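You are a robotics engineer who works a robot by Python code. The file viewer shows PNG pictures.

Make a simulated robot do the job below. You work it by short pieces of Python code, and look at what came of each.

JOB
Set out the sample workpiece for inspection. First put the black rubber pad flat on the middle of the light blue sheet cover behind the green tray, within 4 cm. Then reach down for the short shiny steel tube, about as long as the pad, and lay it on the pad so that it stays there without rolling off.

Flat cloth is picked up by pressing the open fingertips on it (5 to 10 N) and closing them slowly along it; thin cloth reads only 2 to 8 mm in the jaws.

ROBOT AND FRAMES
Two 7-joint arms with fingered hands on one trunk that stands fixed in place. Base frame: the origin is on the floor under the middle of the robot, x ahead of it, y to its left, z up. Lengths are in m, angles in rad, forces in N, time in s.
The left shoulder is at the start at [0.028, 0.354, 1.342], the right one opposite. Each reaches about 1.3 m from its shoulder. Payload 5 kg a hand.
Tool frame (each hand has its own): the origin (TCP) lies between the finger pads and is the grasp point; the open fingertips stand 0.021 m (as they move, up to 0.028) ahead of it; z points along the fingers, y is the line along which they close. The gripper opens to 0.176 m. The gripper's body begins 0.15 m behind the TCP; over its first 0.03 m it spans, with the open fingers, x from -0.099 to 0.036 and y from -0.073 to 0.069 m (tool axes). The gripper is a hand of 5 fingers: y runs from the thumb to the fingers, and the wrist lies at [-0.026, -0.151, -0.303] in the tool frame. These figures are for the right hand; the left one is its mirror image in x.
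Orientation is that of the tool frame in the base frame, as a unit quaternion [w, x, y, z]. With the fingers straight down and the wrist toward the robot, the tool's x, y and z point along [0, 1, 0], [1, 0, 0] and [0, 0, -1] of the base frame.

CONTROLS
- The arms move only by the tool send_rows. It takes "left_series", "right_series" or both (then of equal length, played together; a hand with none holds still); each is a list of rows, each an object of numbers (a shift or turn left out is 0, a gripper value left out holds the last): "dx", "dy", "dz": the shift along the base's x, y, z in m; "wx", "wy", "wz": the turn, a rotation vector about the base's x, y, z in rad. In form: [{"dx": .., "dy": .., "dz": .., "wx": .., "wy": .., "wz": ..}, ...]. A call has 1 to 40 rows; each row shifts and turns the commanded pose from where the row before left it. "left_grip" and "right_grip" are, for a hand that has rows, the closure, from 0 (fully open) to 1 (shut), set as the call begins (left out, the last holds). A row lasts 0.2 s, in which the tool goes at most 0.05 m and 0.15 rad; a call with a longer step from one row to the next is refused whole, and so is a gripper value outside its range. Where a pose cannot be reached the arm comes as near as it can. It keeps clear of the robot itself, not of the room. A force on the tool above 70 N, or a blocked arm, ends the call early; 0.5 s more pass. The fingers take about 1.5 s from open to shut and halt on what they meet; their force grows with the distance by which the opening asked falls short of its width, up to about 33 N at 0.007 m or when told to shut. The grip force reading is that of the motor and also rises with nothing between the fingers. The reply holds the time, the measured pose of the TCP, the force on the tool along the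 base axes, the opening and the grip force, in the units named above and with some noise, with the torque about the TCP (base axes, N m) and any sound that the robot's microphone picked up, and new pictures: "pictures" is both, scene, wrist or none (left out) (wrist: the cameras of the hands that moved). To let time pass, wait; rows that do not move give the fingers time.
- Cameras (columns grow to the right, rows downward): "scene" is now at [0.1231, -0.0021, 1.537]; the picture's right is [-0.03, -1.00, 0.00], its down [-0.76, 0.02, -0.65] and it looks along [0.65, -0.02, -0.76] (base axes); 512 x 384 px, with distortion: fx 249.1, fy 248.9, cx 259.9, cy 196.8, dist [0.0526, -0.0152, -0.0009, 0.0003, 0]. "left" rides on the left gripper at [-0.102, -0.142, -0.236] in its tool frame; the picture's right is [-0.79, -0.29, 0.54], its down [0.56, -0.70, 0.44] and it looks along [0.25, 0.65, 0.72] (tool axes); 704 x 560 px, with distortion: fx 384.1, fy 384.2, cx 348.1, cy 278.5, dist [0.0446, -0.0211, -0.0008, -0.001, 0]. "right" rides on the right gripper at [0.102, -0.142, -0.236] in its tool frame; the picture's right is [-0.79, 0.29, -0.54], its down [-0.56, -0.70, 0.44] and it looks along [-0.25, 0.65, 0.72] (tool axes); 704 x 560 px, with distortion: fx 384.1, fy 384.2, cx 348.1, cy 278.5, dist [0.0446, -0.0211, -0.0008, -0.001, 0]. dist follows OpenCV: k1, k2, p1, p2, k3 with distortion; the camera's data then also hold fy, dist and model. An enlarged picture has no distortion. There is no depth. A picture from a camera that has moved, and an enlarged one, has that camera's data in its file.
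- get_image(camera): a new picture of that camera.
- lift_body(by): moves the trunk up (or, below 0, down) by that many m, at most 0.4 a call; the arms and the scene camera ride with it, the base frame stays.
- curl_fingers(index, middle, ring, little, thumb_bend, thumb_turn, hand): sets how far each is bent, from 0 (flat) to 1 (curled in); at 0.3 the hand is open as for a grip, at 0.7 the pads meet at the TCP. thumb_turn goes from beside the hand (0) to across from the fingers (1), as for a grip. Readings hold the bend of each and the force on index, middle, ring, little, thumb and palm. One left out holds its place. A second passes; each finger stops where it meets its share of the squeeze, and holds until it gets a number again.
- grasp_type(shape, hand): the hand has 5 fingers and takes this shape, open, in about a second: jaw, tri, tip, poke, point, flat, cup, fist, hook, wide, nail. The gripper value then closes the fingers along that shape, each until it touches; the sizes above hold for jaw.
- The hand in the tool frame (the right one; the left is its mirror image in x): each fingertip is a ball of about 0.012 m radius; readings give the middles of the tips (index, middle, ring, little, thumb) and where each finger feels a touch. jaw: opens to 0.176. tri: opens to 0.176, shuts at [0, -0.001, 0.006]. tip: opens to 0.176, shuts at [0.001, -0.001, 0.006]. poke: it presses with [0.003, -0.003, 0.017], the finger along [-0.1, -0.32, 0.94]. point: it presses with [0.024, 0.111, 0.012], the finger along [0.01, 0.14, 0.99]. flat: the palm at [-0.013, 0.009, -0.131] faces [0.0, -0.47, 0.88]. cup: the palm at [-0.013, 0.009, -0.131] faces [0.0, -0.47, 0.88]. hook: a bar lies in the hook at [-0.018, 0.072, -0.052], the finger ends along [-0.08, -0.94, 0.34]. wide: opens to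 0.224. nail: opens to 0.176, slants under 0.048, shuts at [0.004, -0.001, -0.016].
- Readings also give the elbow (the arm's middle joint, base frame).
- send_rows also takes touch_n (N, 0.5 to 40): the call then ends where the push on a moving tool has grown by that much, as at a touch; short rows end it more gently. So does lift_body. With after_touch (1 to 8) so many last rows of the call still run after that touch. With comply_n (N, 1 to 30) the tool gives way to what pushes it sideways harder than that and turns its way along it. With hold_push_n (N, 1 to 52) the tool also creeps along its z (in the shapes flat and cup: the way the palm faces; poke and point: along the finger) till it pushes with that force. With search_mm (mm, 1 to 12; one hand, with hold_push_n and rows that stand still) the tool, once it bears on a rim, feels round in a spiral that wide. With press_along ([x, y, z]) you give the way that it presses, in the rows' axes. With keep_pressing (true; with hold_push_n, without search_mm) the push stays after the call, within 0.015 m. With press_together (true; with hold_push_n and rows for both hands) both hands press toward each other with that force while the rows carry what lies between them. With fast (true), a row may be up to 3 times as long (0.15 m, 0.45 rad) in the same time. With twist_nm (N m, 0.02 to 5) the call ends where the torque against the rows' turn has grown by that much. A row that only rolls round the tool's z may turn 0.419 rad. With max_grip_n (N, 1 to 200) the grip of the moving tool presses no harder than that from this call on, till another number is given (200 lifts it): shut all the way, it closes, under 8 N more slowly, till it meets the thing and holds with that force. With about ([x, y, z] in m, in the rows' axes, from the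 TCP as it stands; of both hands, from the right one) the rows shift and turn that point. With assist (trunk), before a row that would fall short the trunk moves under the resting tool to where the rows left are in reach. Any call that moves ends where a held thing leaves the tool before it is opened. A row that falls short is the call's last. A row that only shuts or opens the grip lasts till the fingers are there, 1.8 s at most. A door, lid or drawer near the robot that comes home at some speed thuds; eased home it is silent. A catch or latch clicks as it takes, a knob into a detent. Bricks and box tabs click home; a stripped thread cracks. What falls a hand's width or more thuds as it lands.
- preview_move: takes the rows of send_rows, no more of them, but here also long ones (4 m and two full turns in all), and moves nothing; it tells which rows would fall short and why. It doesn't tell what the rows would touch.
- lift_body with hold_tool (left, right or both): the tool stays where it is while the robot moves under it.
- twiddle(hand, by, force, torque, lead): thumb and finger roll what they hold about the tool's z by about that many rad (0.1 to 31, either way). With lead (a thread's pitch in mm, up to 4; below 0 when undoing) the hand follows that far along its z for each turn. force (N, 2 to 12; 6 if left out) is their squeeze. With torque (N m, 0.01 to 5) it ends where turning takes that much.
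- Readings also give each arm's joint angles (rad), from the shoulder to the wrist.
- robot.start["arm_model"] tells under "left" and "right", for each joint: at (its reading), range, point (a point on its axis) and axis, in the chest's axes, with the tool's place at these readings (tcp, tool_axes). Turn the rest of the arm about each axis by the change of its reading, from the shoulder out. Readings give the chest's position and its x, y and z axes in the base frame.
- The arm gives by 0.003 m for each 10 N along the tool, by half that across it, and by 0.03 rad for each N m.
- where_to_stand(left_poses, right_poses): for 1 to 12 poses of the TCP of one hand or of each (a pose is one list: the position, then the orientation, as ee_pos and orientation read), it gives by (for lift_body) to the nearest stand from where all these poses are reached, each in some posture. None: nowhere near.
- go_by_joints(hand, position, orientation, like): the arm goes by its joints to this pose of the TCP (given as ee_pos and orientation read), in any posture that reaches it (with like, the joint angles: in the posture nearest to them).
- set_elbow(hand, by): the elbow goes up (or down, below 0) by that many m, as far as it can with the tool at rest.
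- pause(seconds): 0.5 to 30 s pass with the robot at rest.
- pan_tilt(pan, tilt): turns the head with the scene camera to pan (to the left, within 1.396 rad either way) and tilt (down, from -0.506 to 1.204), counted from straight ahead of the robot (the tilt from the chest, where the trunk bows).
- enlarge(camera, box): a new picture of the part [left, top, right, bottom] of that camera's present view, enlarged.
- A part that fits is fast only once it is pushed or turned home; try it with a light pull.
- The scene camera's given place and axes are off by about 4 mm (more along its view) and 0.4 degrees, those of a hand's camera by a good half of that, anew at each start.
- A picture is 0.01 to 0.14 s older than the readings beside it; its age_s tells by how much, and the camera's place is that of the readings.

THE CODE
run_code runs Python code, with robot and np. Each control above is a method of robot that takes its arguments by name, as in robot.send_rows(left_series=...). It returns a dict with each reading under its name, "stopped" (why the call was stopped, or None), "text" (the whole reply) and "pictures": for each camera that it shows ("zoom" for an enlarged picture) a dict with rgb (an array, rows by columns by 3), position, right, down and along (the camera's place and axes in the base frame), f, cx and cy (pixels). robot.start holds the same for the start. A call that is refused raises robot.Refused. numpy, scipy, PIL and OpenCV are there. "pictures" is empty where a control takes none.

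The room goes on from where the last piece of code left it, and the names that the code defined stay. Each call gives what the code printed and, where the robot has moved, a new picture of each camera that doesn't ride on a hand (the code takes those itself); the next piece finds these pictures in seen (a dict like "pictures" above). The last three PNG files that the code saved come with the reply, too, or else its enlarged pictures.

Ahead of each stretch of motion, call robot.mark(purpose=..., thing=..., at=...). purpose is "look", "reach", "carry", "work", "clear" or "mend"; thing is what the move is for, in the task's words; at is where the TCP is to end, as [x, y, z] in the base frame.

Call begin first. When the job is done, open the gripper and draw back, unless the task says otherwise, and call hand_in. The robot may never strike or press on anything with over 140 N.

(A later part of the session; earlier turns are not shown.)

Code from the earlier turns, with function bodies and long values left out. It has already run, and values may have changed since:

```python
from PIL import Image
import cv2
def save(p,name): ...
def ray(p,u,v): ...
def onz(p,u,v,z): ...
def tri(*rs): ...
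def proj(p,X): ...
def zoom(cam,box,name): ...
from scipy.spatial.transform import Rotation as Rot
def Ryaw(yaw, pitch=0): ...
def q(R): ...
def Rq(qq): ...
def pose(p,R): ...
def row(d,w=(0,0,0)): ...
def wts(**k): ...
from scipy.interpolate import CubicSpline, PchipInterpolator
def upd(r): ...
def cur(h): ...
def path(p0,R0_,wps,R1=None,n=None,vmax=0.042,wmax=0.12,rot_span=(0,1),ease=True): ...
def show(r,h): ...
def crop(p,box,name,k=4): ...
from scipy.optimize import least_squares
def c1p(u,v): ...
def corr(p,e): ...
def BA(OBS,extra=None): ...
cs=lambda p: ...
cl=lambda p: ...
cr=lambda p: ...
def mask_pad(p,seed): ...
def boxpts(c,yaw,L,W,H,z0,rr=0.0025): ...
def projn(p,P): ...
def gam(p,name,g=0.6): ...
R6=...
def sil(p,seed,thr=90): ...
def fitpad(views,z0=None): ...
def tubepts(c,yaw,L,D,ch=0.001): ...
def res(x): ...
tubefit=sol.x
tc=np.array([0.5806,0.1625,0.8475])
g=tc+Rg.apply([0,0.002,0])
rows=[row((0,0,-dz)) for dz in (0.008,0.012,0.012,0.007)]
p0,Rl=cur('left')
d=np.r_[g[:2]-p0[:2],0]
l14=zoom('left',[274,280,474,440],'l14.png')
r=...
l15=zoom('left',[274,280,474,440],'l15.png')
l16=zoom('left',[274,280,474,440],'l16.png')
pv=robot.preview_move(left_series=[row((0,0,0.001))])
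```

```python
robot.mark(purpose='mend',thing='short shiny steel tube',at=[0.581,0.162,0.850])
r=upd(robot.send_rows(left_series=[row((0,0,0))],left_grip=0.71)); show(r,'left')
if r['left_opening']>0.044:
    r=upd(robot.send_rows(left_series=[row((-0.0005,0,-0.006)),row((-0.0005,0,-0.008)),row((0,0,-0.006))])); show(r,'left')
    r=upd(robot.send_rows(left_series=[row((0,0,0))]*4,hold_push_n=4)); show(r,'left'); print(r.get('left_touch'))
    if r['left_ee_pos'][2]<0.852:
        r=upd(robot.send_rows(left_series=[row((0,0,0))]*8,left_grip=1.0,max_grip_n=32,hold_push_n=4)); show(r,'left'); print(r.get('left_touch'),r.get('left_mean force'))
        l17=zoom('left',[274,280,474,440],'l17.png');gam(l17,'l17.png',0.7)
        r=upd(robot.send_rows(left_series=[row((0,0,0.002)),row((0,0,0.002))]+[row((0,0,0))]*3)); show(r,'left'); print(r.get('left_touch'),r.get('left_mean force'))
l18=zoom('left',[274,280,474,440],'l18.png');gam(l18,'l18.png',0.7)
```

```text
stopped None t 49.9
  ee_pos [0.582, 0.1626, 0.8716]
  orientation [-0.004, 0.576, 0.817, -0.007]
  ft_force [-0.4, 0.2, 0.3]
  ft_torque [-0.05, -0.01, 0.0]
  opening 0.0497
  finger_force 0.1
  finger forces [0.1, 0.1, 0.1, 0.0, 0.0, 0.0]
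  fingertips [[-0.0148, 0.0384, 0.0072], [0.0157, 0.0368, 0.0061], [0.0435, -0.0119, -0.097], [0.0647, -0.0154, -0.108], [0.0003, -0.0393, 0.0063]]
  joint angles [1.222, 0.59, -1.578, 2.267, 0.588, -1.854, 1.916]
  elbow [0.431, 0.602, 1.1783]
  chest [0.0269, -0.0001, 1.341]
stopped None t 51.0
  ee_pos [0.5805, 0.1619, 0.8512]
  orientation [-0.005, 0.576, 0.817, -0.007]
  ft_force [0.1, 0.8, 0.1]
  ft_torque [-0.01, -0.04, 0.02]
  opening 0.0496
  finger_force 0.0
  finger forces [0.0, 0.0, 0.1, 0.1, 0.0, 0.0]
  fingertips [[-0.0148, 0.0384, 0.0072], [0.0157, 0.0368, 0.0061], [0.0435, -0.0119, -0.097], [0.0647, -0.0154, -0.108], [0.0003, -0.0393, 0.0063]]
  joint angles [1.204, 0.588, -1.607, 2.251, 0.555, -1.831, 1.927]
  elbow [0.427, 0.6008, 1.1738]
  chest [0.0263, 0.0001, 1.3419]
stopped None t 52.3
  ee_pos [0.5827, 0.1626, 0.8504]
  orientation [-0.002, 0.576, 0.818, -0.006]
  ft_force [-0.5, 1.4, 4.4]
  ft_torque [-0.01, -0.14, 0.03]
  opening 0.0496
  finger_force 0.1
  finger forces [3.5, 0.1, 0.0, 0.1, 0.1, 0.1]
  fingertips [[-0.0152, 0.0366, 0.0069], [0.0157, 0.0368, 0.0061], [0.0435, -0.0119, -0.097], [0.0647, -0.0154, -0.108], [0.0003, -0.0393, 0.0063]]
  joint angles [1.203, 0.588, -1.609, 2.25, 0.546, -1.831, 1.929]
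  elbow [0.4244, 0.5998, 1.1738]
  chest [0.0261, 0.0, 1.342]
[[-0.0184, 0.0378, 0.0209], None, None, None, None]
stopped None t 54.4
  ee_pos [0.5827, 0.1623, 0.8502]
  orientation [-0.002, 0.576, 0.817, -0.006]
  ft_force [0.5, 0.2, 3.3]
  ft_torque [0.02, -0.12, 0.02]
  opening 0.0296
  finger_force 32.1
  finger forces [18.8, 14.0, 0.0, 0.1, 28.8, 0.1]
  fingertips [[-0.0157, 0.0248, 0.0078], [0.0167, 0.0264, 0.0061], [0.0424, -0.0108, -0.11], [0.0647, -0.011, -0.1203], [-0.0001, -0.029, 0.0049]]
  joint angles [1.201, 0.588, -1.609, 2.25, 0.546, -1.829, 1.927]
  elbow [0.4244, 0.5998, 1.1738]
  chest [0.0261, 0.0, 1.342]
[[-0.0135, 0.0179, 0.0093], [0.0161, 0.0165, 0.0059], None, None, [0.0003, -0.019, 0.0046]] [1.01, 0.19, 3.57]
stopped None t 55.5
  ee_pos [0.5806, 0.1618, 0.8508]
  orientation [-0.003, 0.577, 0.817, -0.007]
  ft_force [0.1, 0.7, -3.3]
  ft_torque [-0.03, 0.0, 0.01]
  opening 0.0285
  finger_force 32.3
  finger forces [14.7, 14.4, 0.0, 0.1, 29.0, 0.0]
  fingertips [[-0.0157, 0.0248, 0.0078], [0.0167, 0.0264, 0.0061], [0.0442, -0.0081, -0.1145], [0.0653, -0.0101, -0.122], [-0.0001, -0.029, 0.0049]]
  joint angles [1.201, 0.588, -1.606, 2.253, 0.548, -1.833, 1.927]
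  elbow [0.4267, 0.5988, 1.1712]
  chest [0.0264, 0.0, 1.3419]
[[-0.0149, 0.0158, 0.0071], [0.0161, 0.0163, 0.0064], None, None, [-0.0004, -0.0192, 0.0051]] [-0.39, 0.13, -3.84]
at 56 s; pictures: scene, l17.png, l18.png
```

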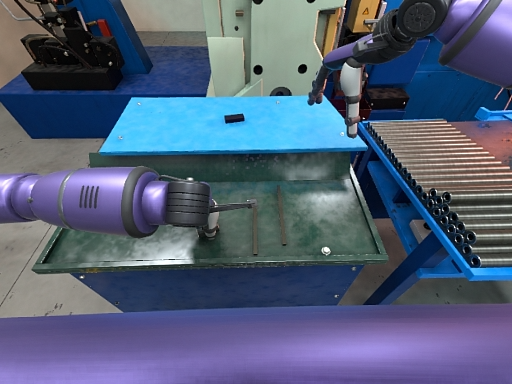

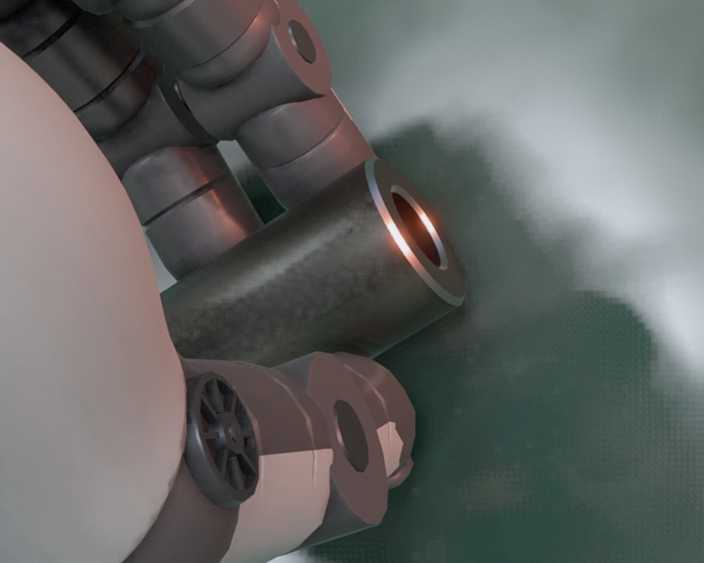

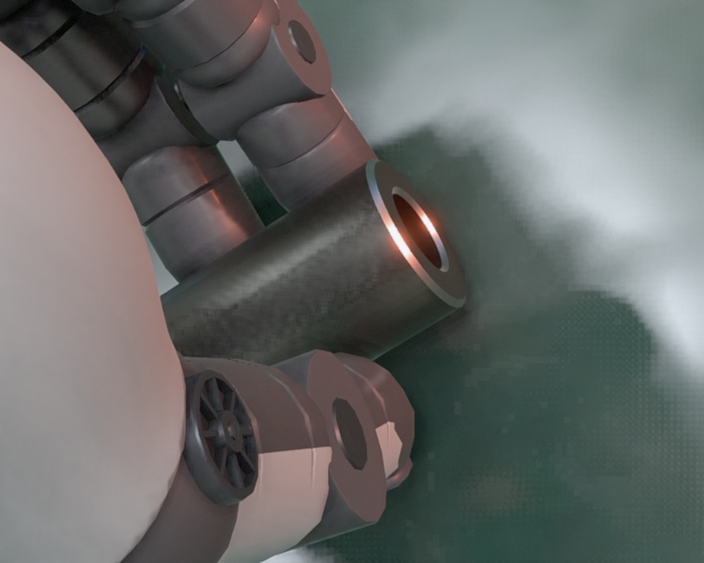

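```python
robot.mark(purpose='carry',thing='short shiny steel tube',at=[1.045,0.087,0.995])
r=upd(robot.send_rows(left_series=[row((0,0,0.003)),row((0,0,0.005)),row((0,0,0.004))]+[row((0,0,0))]*3)); show(r,'left'); print(r.get('left_touch'),r.get('left_mean force'))
l19=zoom('left',[274,280,474,440],'l19.png');gam(l19,'l19.png',0.7)
r=upd(robot.pause(seconds=1.0)); show(r,'left'); print(r.get('left_touch'),r.get('left_mean force'))
l20=zoom('left',[274,280,474,440],'l20.png');gam(l20,'l20.png',0.7)
def shift(a,b,box=(360,150,480,310)):
    x0,y0,x1,y1=box
    A=cv2.cvtColor(a['rgb'],cv2.COLOR_RGB2GRAY).astype(np.float32);B=cv2.cvtColor(b['rgb'],cv2.COLOR_RGB2GRAY).astype(np.float32)
    m=cv2.matchTemplate(B,A[y0:y1,x0:x1],cv2.TM_CCOEFF_NORMED);j,i=np.unravel_index(m.argmax(),m.shape)
    f=lambda a,b,c:0.5*(a-c)/(a-2*b+c)
    return i+f(*m[j,i-1:i+2])-x0,j+f(*m[j-1:j+2,i])-y0,m.max()
bx=(375,175,450,280)
print(shift(l17,l18,bx),shift(l18,l19,bx),shift(l19,l20,bx))
```

```text
stopped None t 56.8
  ee_pos [0.5832, 0.162, 0.8636]
  orientation [-0.003, 0.577, 0.817, -0.007]
  ft_force [-0.7, -0.2, -3.5]
  ft_torque [-0.01, -0.01, 0.0]
  opening 0.0285
  finger_force 32.0
  finger forces [14.7, 14.4, 0.0, 0.1, 29.2, 0.1]
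  fingertips [[-0.0157, 0.0248, 0.0078], [0.0167, 0.0264, 0.0061], [0.0442, -0.0081, -0.1145], [0.0653, -0.0101, -0.122], [-0.0001, -0.029, 0.0049]]
  joint angles [1.211, 0.59, -1.588, 2.264, 0.567, -1.848, 1.922]
  elbow [0.432, 0.5967, 1.1756]
  chest [0.0264, 0.0001, 1.3419]
[[-0.0143, 0.0163, 0.007], [0.0157, 0.0157, 0.0066], None, None, [0.0001, -0.0193, 0.0052]] [-0.21, -0.07, -3.48]
stopped None t 57.8
  ee_pos [0.5832, 0.1619, 0.8637]
  orientation [-0.003, 0.577, 0.817, -0.007]
  ft_force [-0.2, -0.4, -3.2]
  ft_torque [0.0, 0.01, -0.02]
  opening 0.0285
  finger_force 31.6
  finger forces [14.7, 14.4, 0.1, 0.0, 29.1, 0.1]
  fingertips [[-0.0157, 0.0248, 0.0078], [0.0167, 0.0264, 0.0061], [0.0442, -0.0081, -0.1145], [0.0653, -0.0101, -0.122], [-0.0001, -0.029, 0.0049]]
  joint angles [1.211, 0.59, -1.588, 2.264, 0.567, -1.848, 1.922]
  elbow [0.432, 0.5967, 1.1756]
  chest [0.0264, 0.0001, 1.3419]
[[-0.0149, 0.0159, 0.0079], [0.0172, 0.0158, 0.0068], None, None, [-0.0008, -0.019, 0.0045]] [-0.04, -0.18, -3.78]
(np.float64(0.895484559237957), np.float64(2.1545206755399704), np.float32(0.9853991)) (np.float64(0.0763266310095787), np.float64(0.8848651647567749), np.float32(0.95875436)) (np.float64(-0.00010814832057803869), np.float64(0.000694778049364686), np.float32(0.99963874))
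at 58 s; pictures: scene, l19.png, l20.png
```

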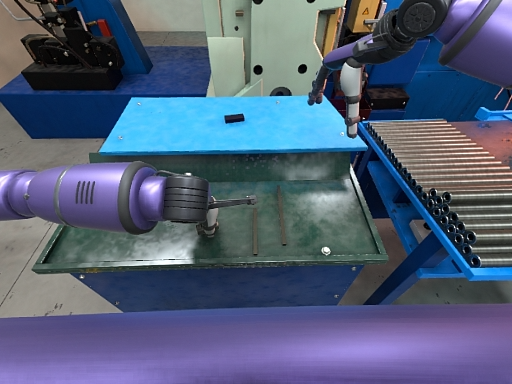

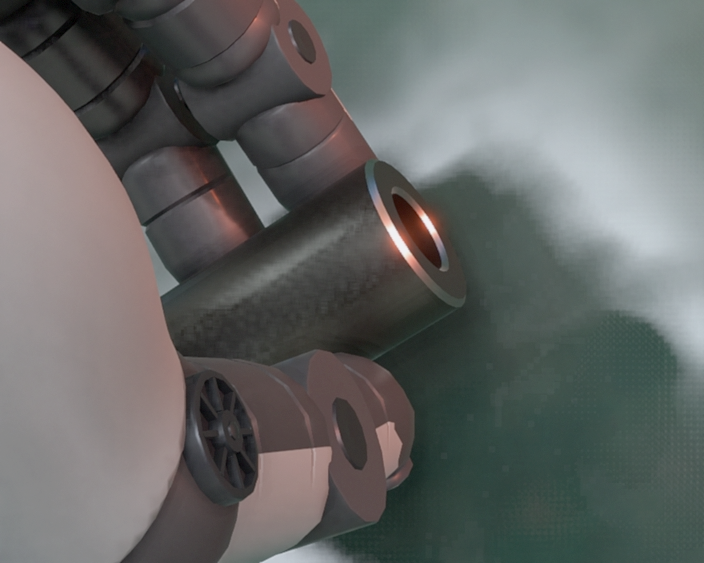

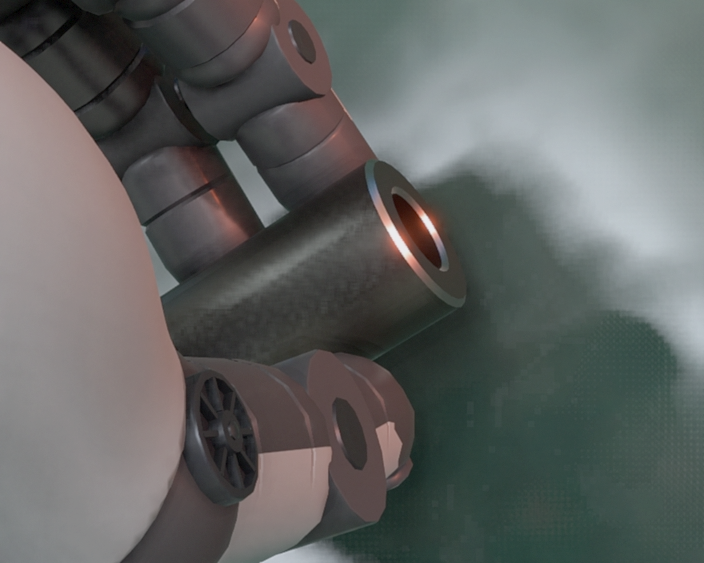

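```python
Rp=Ryaw(11,-1)
p0,Rl=cur('left')
wps=np.array([p0,[0.61,0.158,0.905],[0.68,0.146,0.965],[0.79,0.128,1.012],[0.92,0.107,1.024],[1.02,0.091,1.022],[1.045,0.087,1.016]])
print(robot.preview_move(left_series=path(p0,Rl,list(wps[1:])+[[1.045,0.087,0.993]],Rp))['text'])
def smooth_rows(p0,R0_,wps,R1,n,ramp):
    P=np.array([p0]+list(wps),float)
    d=np.r_[0,np.cumsum(np.linalg.norm(np.diff(P,axis=0),axis=1))]
    Q=PchipInterpolator(d/d[-1],P)(np.linspace(0,1,400)); L=np.r_[0,np.cumsum(np.linalg.norm(np.diff(Q,axis=0),axis=1))]
    k=np.arange(n)+0.5; v=np.sin(np.pi/2*np.minimum(1,np.minimum(k,n-k)/ramp))
    u=np.r_[0,np.cumsum(v)]/v.sum()
    Xp=np.array([np.interp(u*L[-1],L,Q[:,i]) for i in range(3)]).T
    rv=(R1*R0_.inv()).as_rotvec()
    return [row(a,b) for a,b in zip(np.diff(Xp,axis=0),np.outer(np.diff(u),rv))]
rows=smooth_rows(p0,Rl,[[0.605,0.159,0.90],[0.65,0.151,0.94]],Ryaw(18,-1),10,4)
print([round(np.linalg.norm([x['dx'],x['dy'],x['dz']]),4) for x in rows])
r=upd(robot.send_rows(left_series=rows)); show(r,'left'); print(r.get('left_touch'))
l21=zoom('left',[274,280,474,440],'l21.png');gam(l21,'l21.png',0.7)
print(shift(l20,l21,bx))
```

```text
every row is in reach
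left fingertips at the last pose, as now bent (base frame): [[1.07, 0.077, 0.986], [1.065, 0.108, 0.987], [1.028, 0.129, 1.107], [1.023, 0.149, 1.116], [1.014, 0.082, 0.989]]
[np.float64(0.0028), np.float64(0.0081), np.float64(0.0121), np.float64(0.0143), np.float64(0.0145), np.float64(0.0145), np.float64(0.0143), np.float64(0.0121), np.float64(0.0081), np.float64(0.0028)]
stopped None t 60.3
  ee_pos [0.6474, 0.1506, 0.9391]
  orientation [-0.004, 0.588, 0.809, -0.007]
  ft_force [-0.1, -0.7, -3.8]
  ft_torque [0.0, -0.03, -0.02]
  opening 0.0286
  finger_force 31.7
  finger forces [14.3, 15.5, 0.1, 0.0, 29.8, 0.1]
  fingertips [[-0.0157, 0.0248, 0.0078], [0.0167, 0.0264, 0.0061], [0.0442, -0.0081, -0.1145], [0.0653, -0.0101, -0.122], [0.0004, -0.03, 0.0046]]
  joint angles [1.319, 0.569, -1.485, 2.169, 0.707, -1.822, 1.792]
  elbow [0.4511, 0.5914, 1.2219]
  chest [0.0266, -0.0003, 1.3442]
[[-0.0155, 0.0152, 0.0072], [0.0159, 0.016, 0.0055], None, None, [0.001, -0.0191, 0.0048]]
(np.float64(-2.238379493355751), np.float64(2.314879447221756), np.float32(0.6836751))
at 60 s; pictures: scene, l21.png
```

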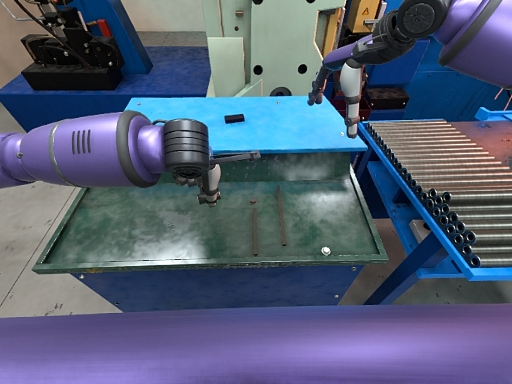

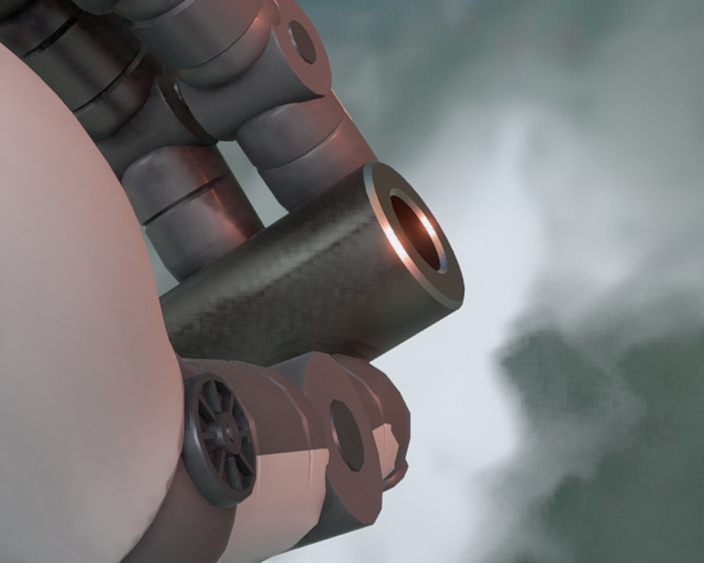

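```python
p0,Rl=cur('left'); p0=np.array([0.65,0.151,0.94])*0.5+p0*0.5
rows=smooth_rows(p0,Rl,[[0.71,0.141,0.982],[0.79,0.128,1.013],[0.92,0.107,1.024],[1.02,0.091,1.022],[1.043,0.087,1.019]],Rp,26,6)
print([round(float(np.linalg.norm([x['dx'],x['dy'],x['dz']])),4) for x in rows])
r=upd(robot.send_rows(left_series=rows+[row((0,0,0))]*2,pictures='both')); show(r,'left'); print(r.get('left_touch'),r.get('left_mean force'))
l22=zoom('left',[294,290,494,450],'l22.png');gam(l22,'l22.png',0.7)
u,v=proj(cr(R6),[1.045,0.087,0.98]); y13=zoom('right',[int(u-60),int(v-48),int(u+60),int(v+48)],'y13.png')
```

```text
[0.0025, 0.0074, 0.0118, 0.0154, 0.0179, 0.0192, 0.0194, 0.0194, 0.0194, 0.0194, 0.0194, 0.0194, 0.0194, 0.0194, 0.0194, 0.0194, 0.0194, 0.0194, 0.0194, 0.0194, 0.0192, 0.0179, 0.0154, 0.0118, 0.0074, 0.0025]
stopped None t 66.0
  ee_pos [1.0414, 0.0876, 1.0191]
  orientation [-0.009, 0.636, 0.772, -0.006]
  ft_force [-0.8, 0.4, -3.3]
  ft_torque [0.03, -0.09, 0.01]
  opening 0.0286
  finger_force 32.3
  finger forces [14.8, 15.4, 0.1, 0.0, 30.1, 0.0]
  fingertips [[-0.0157, 0.0248, 0.0078], [0.0163, 0.0257, 0.0068], [0.0442, -0.0081, -0.1145], [0.0653, -0.0101, -0.122], [0.0004, -0.03, 0.0046]]
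  joint angles [1.517, 0.131, -1.388, 0.934, 0.86, -1.309, 1.03]
  elbow [0.5264, 0.3844, 1.3043]
  chest [0.0276, -0.0007, 1.3402]
[[-0.0145, 0.0155, 0.0065], [0.0164, 0.0156, 0.006], None, None, [0.001, -0.0183, 0.0052]] [-0.01, 0.03, -3.53]
at 66 s; pictures: scene, l22.png, y13.png
```

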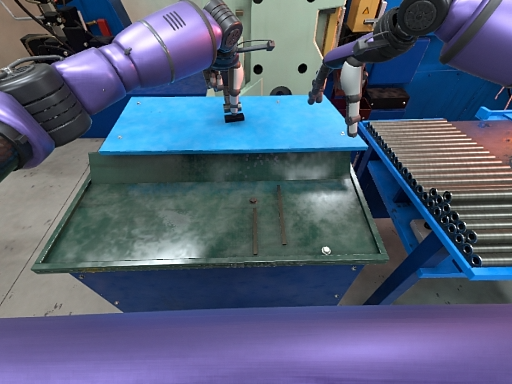

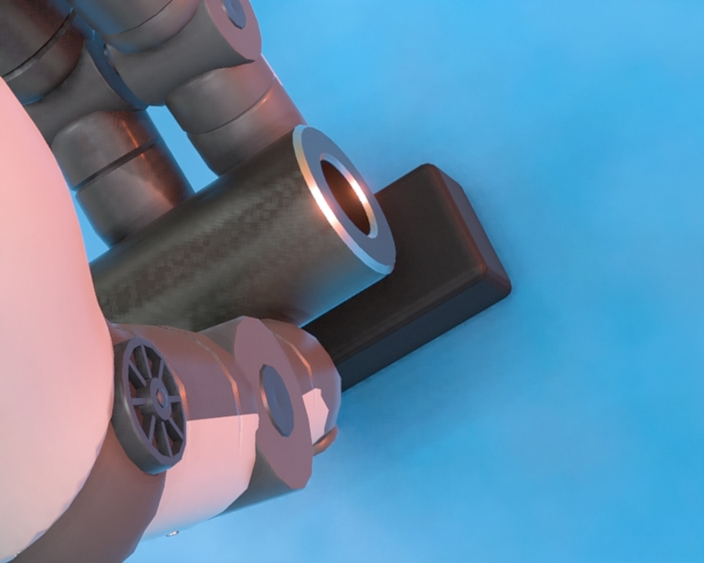

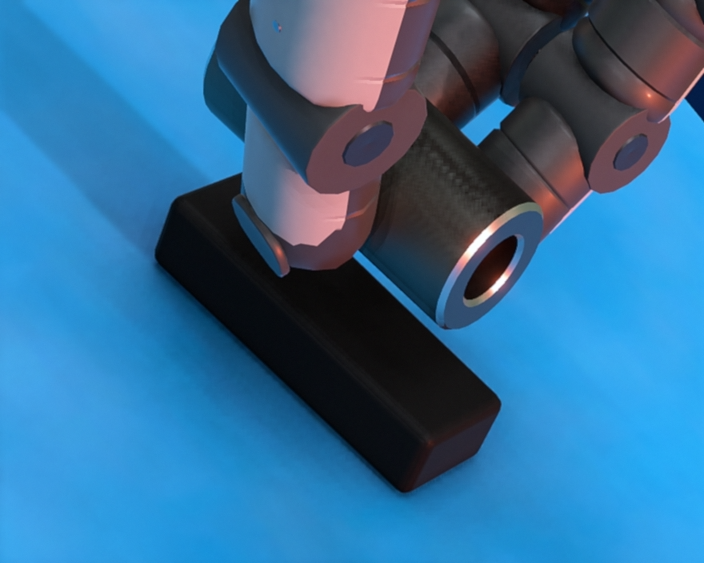

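```python
from scipy.spatial import ConvexHull
def sd(P2,pts):
    h=ConvexHull(P2); return (pts@h.equations[:,:2].T+h.equations[:,2]).max(1)
def tubeP(c,yaw,pit,L=0.0692,D=0.0346):
    return Rot.from_euler('z',yaw).apply(Rot.from_euler('y',pit).apply(tubepts(np.zeros(3),0,L,D)))+c
def fitboth(V,t0,draw=True):
    def model(x): return tubeP(x[:3],x[3],x[4],x[11],x[12]),boxpts(x[5:7],x[8],0.0791,0.0313,0.0198,x[7])
    def res(x):
        Pt,Pp=model(x);out=[]
        for i,(p,tp,pp) in enumerate(V):
            sh=x[9:11]*p['f'] if i==0 else 0
            out+=list(sd(projn(p,Pt)+sh,np.array(tp,float)))+list(sd(projn(p,Pp)+sh,np.array(pp,float)))
        out+=list(x[9:11]/0.006)+[(x[7]-0.9555)/0.002,(x[11]-0.0692)/0.0005,(x[12]-0.0346)/0.0005]
        return np.array(out)
    sol=least_squares(res,list(t0)+[np.radians(101),0,1.043,0.086,0.9555,np.radians(101),0,0,0.0692,0.0346],x_scale=0.001)
    x=sol.x;print('tube',x[:3],np.degrees(x[3:5]),x[11:],'pad',x[5:8],np.degrees(x[8]),'sh',x[9:11],'rms',np.std(sol.fun))
    ax=np.array([np.cos(x[8]),np.sin(x[8]),0]);la=np.array([np.sin(x[8]),-np.cos(x[8]),0]);d=x[:3]-x[5:8]
    print('along',d@ax,'across',d@la,'gap',d[2]-0.0198-x[12]/2)
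    Pt,Pp=model(x)
    for i,(p,tp,pp) in enumerate(V):
        sh=x[9:11]*p['f'] if i==0 else 0
        im=np.clip((p['rgb']/255.)**0.7*255,0,255).astype(np.uint8).copy()
        for P in (Pt,Pp): cv2.polylines(im,[cv2.convexHull((projn(p,P)+sh).round().astype(np.int32))],True,(255,255,0),1)
        Image.fromarray(im).save(f'f{i}.png')
    return x
V=[(cl(l22),[(90,263),(200,190),(298,126),(310,127),(340,147),(372,190),(391,232),(395,258),(389,273),(305,324)],[(378,192),(422,165),(433,165),(461,185),(511,285),(508,295),(345,390)]),
   (cr(y13),[(204,90),(208,63),(211,106),(244,137),(362,252),(440,326),(455,328),(490,312),(525,268),(543,222),(538,205),(430,103)],[(154,255),(174,200),(240,173),(500,399),(500,408),(479,453),(410,491),(400,490),(157,262),(360,266),(440,341)])]
xb=fitboth(V,[1.04,0.087,1.015])
```

```text
tube [1.0378 0.0895 1.0171] [100.1794   1.0429] [0.0696 0.0343] pad [1.0427 0.0862 0.9576] 100.90833495835071 sh [ 0.0089 -0.0002] rms 0.9147274170891285
along 0.0041763907949220695 across -0.004181243518739884 gap 0.022494912627944615
at 66 s; pictures: f0.png, f1.png
```

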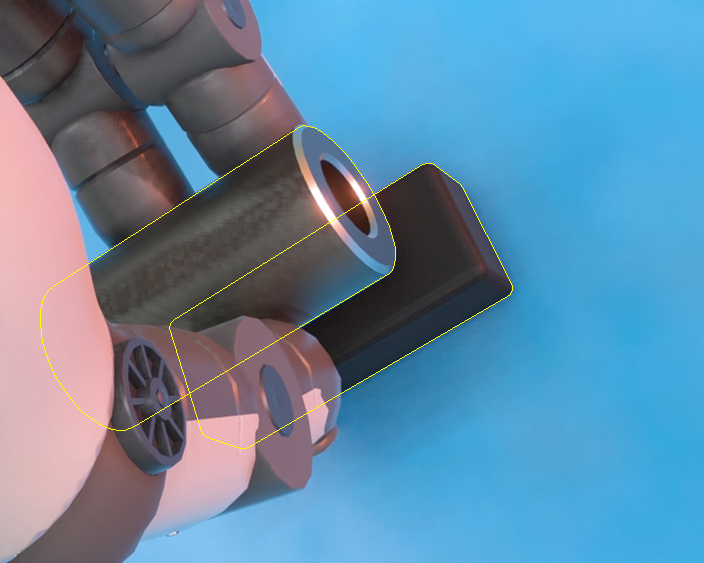

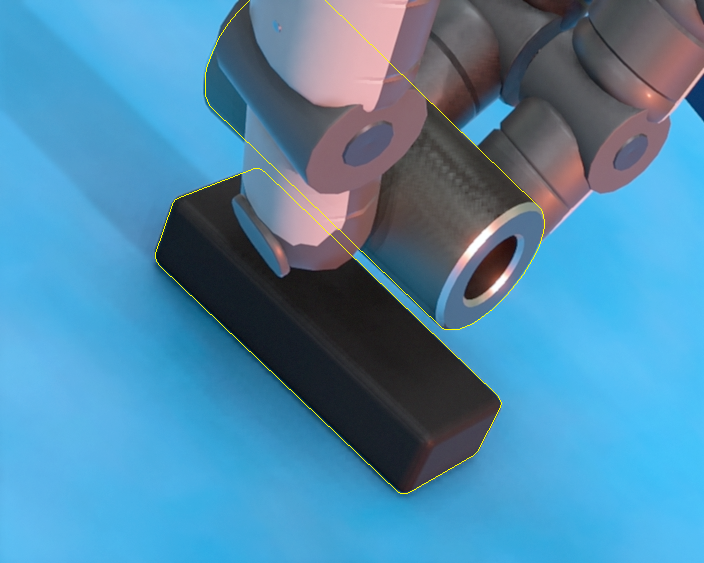

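```python
d=np.array([0.0047,-0.0022,-0.017]);w=np.array([0,0,np.radians(0.6)])
fr=[0.12,0.26,0.30,0.22,0.10]
rows=[row(d*f,w*f) for f in fr]+[row((0,0,-0.0012))]*10
r=upd(robot.send_rows(left_series=rows,touch_n=3)); show(r,'left'); print(r.get('left_touch'),r.get('left_mean force'))
r=upd(robot.pause(seconds=0.5)); show(r,'left'); print(r.get('left_touch'),r.get('left_mean force'))
l23=zoom('left',[294,290,494,450],'l23.png');gam(l23,'l23.png',0.7)
y14=zoom('right',[int(u-60),int(v-48),int(u+60),int(v+48)],'y14.png');gam(y14,'y14.png',0.7)
```

```text
stopped stopped in row 10 (left hand): the force on the tool changed by as much as was asked; the commanded pose now lies on the row's line, as far along as the tool got t 68.5
  ee_pos [1.0468, 0.0835, 0.9982]
  orientation [-0.009, 0.632, 0.775, -0.005]
  ft_force [-1.1, 0.3, -0.6]
  ft_torque [0.04, 0.03, 0.02]
  opening 0.0286
  finger_force 31.8
  finger forces [15.6, 14.7, 0.1, 0.1, 30.6, 0.1]
  fingertips [[-0.0157, 0.0248, 0.0078], [0.0161, 0.0255, 0.006], [0.0442, -0.0081, -0.1145], [0.0653, -0.0101, -0.122], [0.0004, -0.0295, 0.0055]]
  joint angles [1.506, 0.113, -1.414, 0.897, 0.862, -1.278, 1.042]
  elbow [0.5259, 0.3764, 1.2978]
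  chest [0.0276, -0.0009, 1.3399]
[[-0.0149, 0.016, 0.0073], [0.0165, 0.0157, 0.0061], None, None, [0.0004, -0.0198, 0.0053]] None
stopped None t 69.0
  ee_pos [1.0469, 0.0835, 0.9982]
  orientation [-0.009, 0.632, 0.775, -0.005]
  ft_force [-0.4, -0.3, -1.9]
  ft_torque [0.07, 0.01, 0.03]
  opening 0.0286
  finger_force 31.7
  finger forces [15.5, 14.6, 0.1, 0.0, 30.5, 0.0]
  fingertips [[-0.0157, 0.0248, 0.0078], [0.0161, 0.0255, 0.006], [0.0442, -0.0081, -0.1145], [0.0653, -0.0101, -0.122], [0.0004, -0.0295, 0.0055]]
  joint angles [1.506, 0.113, -1.414, 0.897, 0.862, -1.278, 1.042]
  elbow [0.5288, 0.3734, 1.2971]
  chest [0.0276, -0.0008, 1.3399]
[[-0.0147, 0.0156, 0.0067], [0.0157, 0.0167, 0.006], None, None, [-0.0004, -0.0194, 0.0046]] [-0.16, 0.03, -1.25]
at 69 s; pictures: scene, l23.png, y14.png
```

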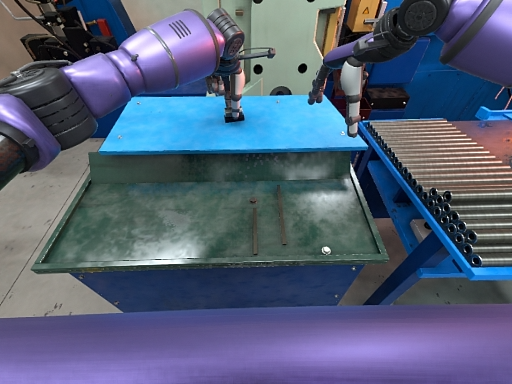

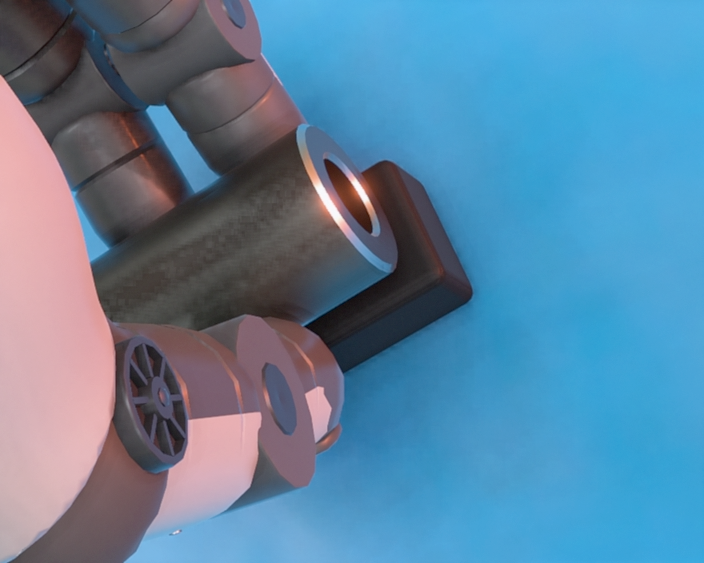

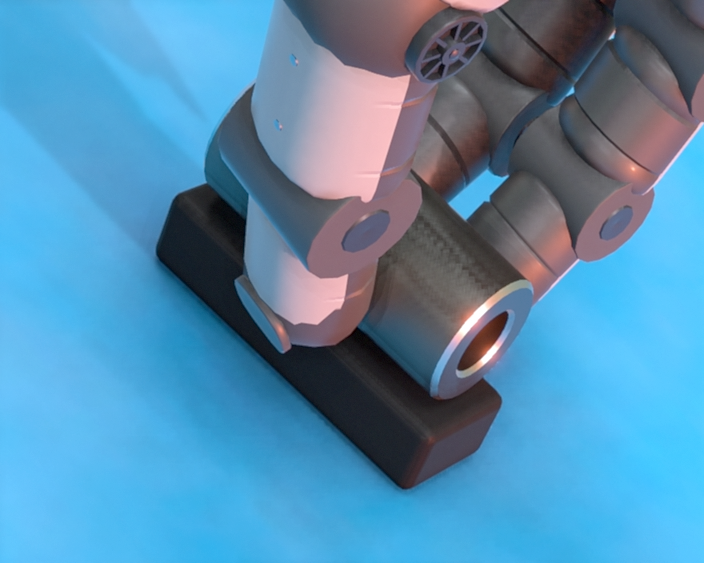

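```python
V=[(cl(l23),[(91,262),(200,189),(299,125),(311,126),(342,146),(374,189),(393,231),(397,257),(391,272),(306,323)],[(364,171),(382,160),(392,161),(420,182),(472,288),(469,299),(346,372)]),
   (cr(y14),[(205,170),(209,143),(210,186),(245,217),(362,331),(432,395),(447,399),(482,381),(515,339),(534,296),(529,281),(415,174)],[(156,250),(176,196),(205,184),(501,396),(501,405),(480,450),(411,487),(401,487),(159,259),(485,380)])]
xb=fitboth(V,[1.043,0.086,0.993])
```

```text
tube [1.0439 0.087  0.9951] [100.8228   0.8575] [0.0697 0.0346] pad [1.0427 0.086  0.9578] 100.81545402221857 sh [ 0.0088 -0.0017] rms 0.8500018614102706
along 0.000729200752903357 across 0.0013288280943664862 gap 0.00018232042251507818
at 69 s; pictures: f0.png, f1.png
```

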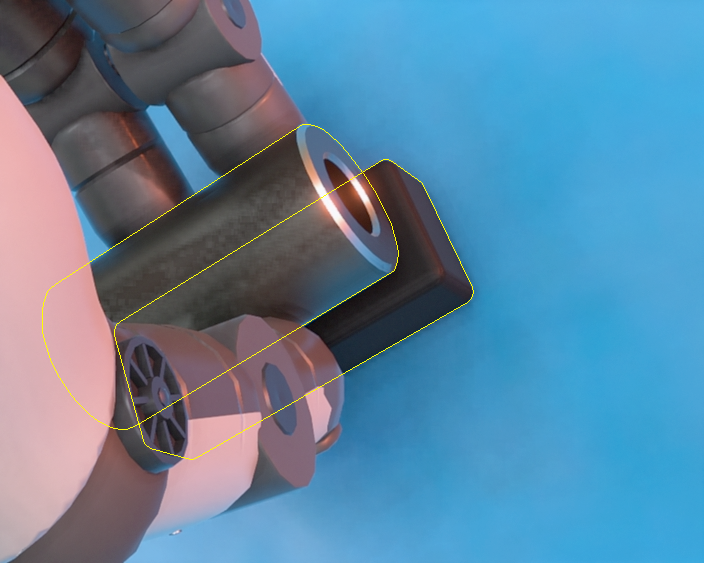

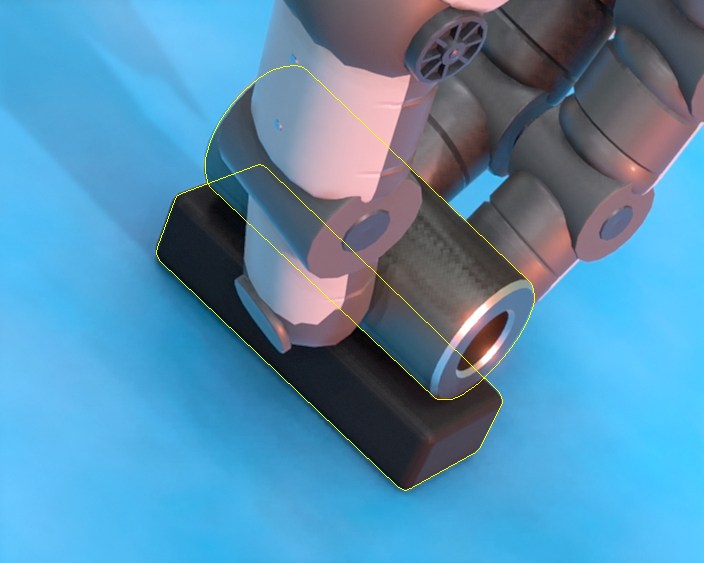

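```python
robot.mark(purpose='clear',thing='short shiny steel tube',at=[0.80,0.28,1.14])
r=upd(robot.send_rows(left_series=[row((0,0,-0.0003))]+[row((0,0,0))]*3,left_grip=1.0,max_grip_n=2)); show(r,'left'); print(r.get('left_touch'),r.get('left_mean force'))
bx2=[int(u-60),int(v-48),int(u+60),int(v+48)]
a0=zoom('right',bx2,'a0.png')
r=upd(robot.send_rows(left_series=[row((0,0,0))]*4,left_grip=0.79)); show(r,'left'); print(r.get('left_touch'),r.get('left_mean force'))
a1=zoom('right',bx2,'a1.png')
r=upd(robot.pause(seconds=1.5)); print(r['left_finger forces'],r['left_opening'])
a2=zoom('right',bx2,'a2.png')
l24=zoom('left',[294,290,494,450],'l24.png');gam(l24,'l24.png',0.7)
tb=(440,295,520,390); pb=(395,420,490,495)
for A,B in((y14,a0),(a0,a1),(a1,a2)): print('tube',np.round(shift(A,B,tb),2),'pad',np.round(shift(A,B,pb),2))
```

```text
stopped None t 70.3
  ee_pos [1.0472, 0.0846, 0.9985]
  orientation [-0.008, 0.633, 0.774, -0.006]
  ft_force [0.5, -0.1, 0.2]
  ft_torque [0.0, -0.03, 0.0]
  opening 0.031
  finger_force 2.8
  finger forces [2.5, 1.8, 0.0, 0.1, 4.0, 0.1]
  fingertips [[-0.0156, 0.0257, 0.0076], [0.015, 0.027, 0.0068], [0.0437, -0.0089, -0.1107], [0.0646, -0.0107, -0.1214], [0.0005, -0.0316, 0.0057]]
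  joint angles [1.506, 0.113, -1.414, 0.899, 0.862, -1.278, 1.042]
  elbow [0.5288, 0.3734, 1.2971]
  chest [0.0275, -0.0008, 1.3399]
[[-0.0149, 0.0159, 0.0065], [0.0158, 0.0153, 0.0078], None, None, [-0.0007, -0.0192, 0.005]] [-0.12, 0.19, -0.6]
stopped None t 72.2
  ee_pos [1.0472, 0.0846, 0.998]
  orientation [-0.008, 0.633, 0.774, -0.006]
  ft_force [-0.3, 0.9, 0.0]
  ft_torque [-0.01, 0.02, -0.02]
  opening 0.0359
  finger_force 0.1
  finger forces [0.0, 0.0, 0.0, 0.0, 0.2, 0.0]
  fingertips [[-0.0151, 0.0302, 0.0074], [0.0144, 0.0302, 0.0066], [0.043, -0.011, -0.0982], [0.0641, -0.0138, -0.1099], [0.001, -0.0331, 0.0047]]
  joint angles [1.506, 0.113, -1.414, 0.897, 0.862, -1.276, 1.04]
  elbow [0.5288, 0.3734, 1.2971]
  chest [0.0275, -0.0008, 1.3399]
None [-0.04, -0.07, 0.0]
[0.0, 0.0, 0.0, 0.0, 0.1, 0.0] 0.0359
tube [-0.7   1.34  0.99] pad [-0.24  0.69  1.  ]
tube [-1.21  0.61  0.99] pad [-0.14 -0.19  1.  ]
tube [0.23 0.29 1.  ] pad [0.16 0.23 1.  ]
at 74 s; pictures: scene, a1.png, a2.png, l24.png
```

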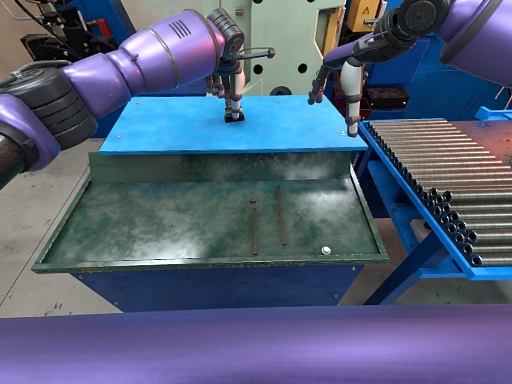

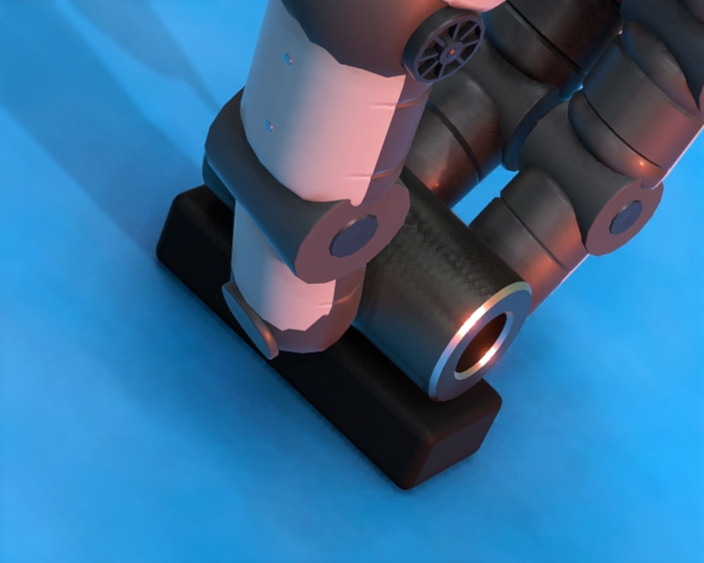

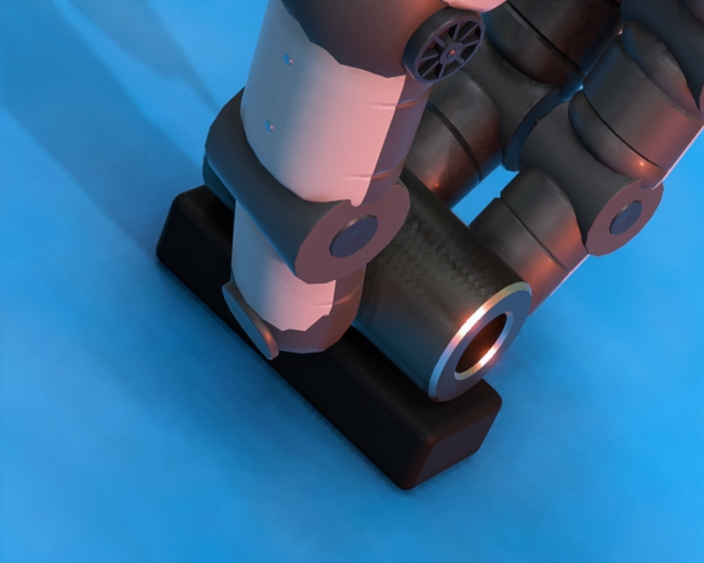

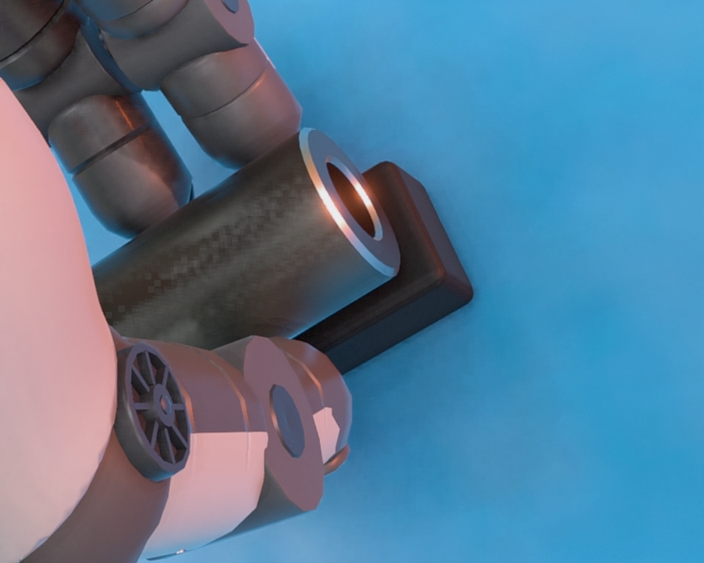

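```python
r=upd(robot.send_rows(left_series=[row((0,0,0)),row((0,0,0.002))],left_grip=0.62)); print(r['left_opening'],r['left_finger forces'])
a3=zoom('right',bx2,'a3.png'); st_=shift(a2,a3,tb); print(np.round(st_,2))
if abs(st_[0])<5 and r['left_opening']>0.05:
    p0,Rl=cur('left')
    rows=path(p0,Rl,[p0+[-0.001,0,0.04],p0+[-0.035,0.035,0.095],[0.80,0.28,1.14]],Ryaw(0,0),rot_span=(0.3,1),vmax=0.04)
    r=upd(robot.send_rows(left_series=rows,left_grip=0.0,max_grip_n=200,pictures='both')); show(r,'left')
    a4=zoom('right',bx2,'a4.png')
    r=upd(robot.pause(seconds=3)); print('heard' in r['text'])
    a5=zoom('right',bx2,'a5.png')
    print('tube',np.round(shift(a2,a4,tb),2),np.round(shift(a4,a5,tb),2),'pad',np.round(shift(a2,a4,pb),2),np.round(shift(a4,a5,pb),2))
    Lf=robot.get_image(camera='left')['pictures']['left']; uu,vv=proj(cl(Lf),[1.043,0.086,0.98])
    lf=zoom('left',[int(uu-60),int(vv-48),int(uu+60),int(vv+48)],'lf.png')
    sf=zoom('scene',[180,170,360,280],'sf.png')
```

```text
0.065 [0.0, 0.0, 0.0, 0.0, 0.0, 0.0]
[-0.2  -0.21  1.  ]
stopped None t 78.1
  ee_pos [0.7978, 0.2794, 1.1428]
  orientation [0.003, 0.705, 0.71, 0.002]
  ft_force [0.0, -0.6, -0.2]
  ft_torque [-0.06, 0.09, -0.01]
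  opening 0.1668
  finger_force 0.2
  finger forces [0.0, 0.0, 0.0, 0.0, 0.1, 0.1]
  fingertips [[-0.0169, 0.0991, 0.0055], [0.0151, 0.0997, 0.0072], [0.0428, -0.0111, -0.0969], [0.0638, -0.0141, -0.1086], [0.0001, -0.1005, 0.0038]]
  joint angles [1.532, 0.806, -1.258, 1.927, 1.028, -1.517, 1.063]
  elbow [0.3974, 0.6909, 1.3314]
  chest [0.0261, 0.0002, 1.3432]
False
tube [-0.63  1.49  0.9 ] [ 0.62 -1.3   0.99] pad [-1.18  1.62  0.99] [ 0.58 -1.22  1.  ]
at 83 s; pictures: scene, a5.png, lf.png, sf.png
```

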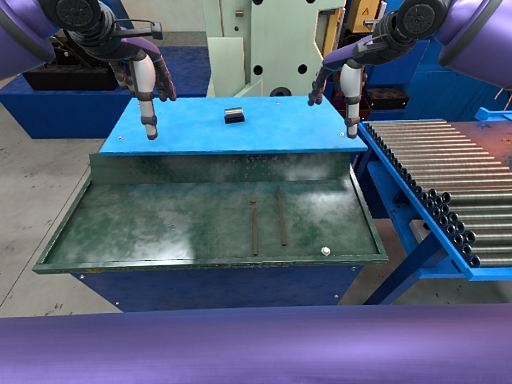

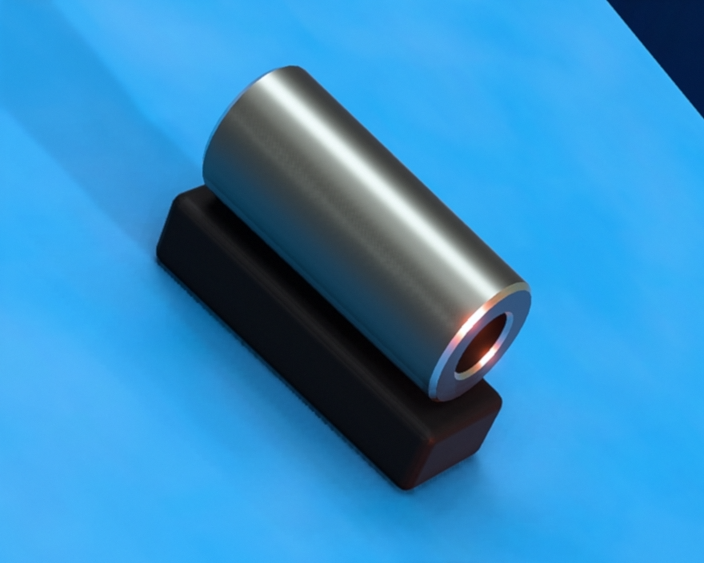

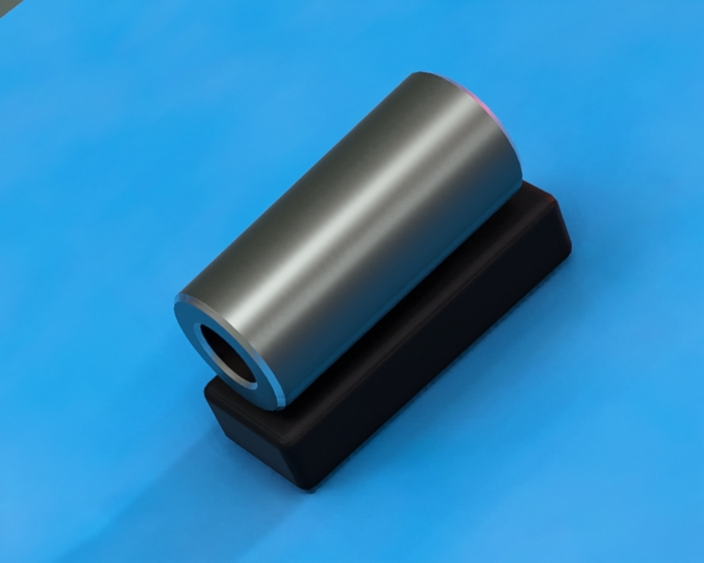

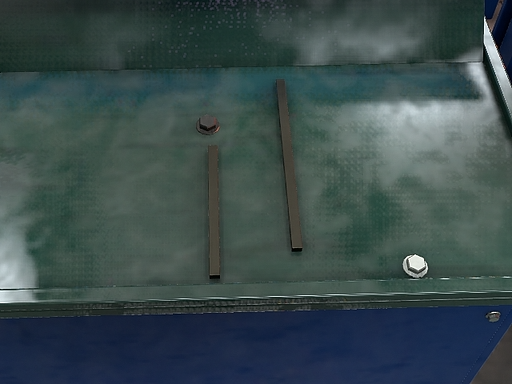

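```python
S=cs(seen['scene'])
C=np.array([onz(S,*p,0.956) for p in [(99,151.5),(131,97),(324,95.5),(368,147.5)]]);print(C)
m=cv2.moments(C[:,:2].astype(np.float32));cen=np.array([m['m10'],m['m01']])/m['m00'];bb=(C[:,:2].min(0)+C[:,:2].max(0))/2
padS=np.array([1.0467,0.0856]) # the pad as this same camera measured it
print(cen,bb,np.linalg.norm(padS-cen),np.linalg.norm(padS-bb))
```

```text
[[ 0.8562  0.5662  0.956 ]
 [ 1.2486  0.5707  0.956 ]
 [ 1.239  -0.3247  0.956 ]
 [ 0.8513 -0.4134  0.956 ]]
[1.0458 0.1004] [1.0499 0.0787] 0.014837081887150124 0.0076574600247312115
at 83 s; pictures: none, as the robot has not moved
```

Request:
hand_in()

```text
Handed in.
```

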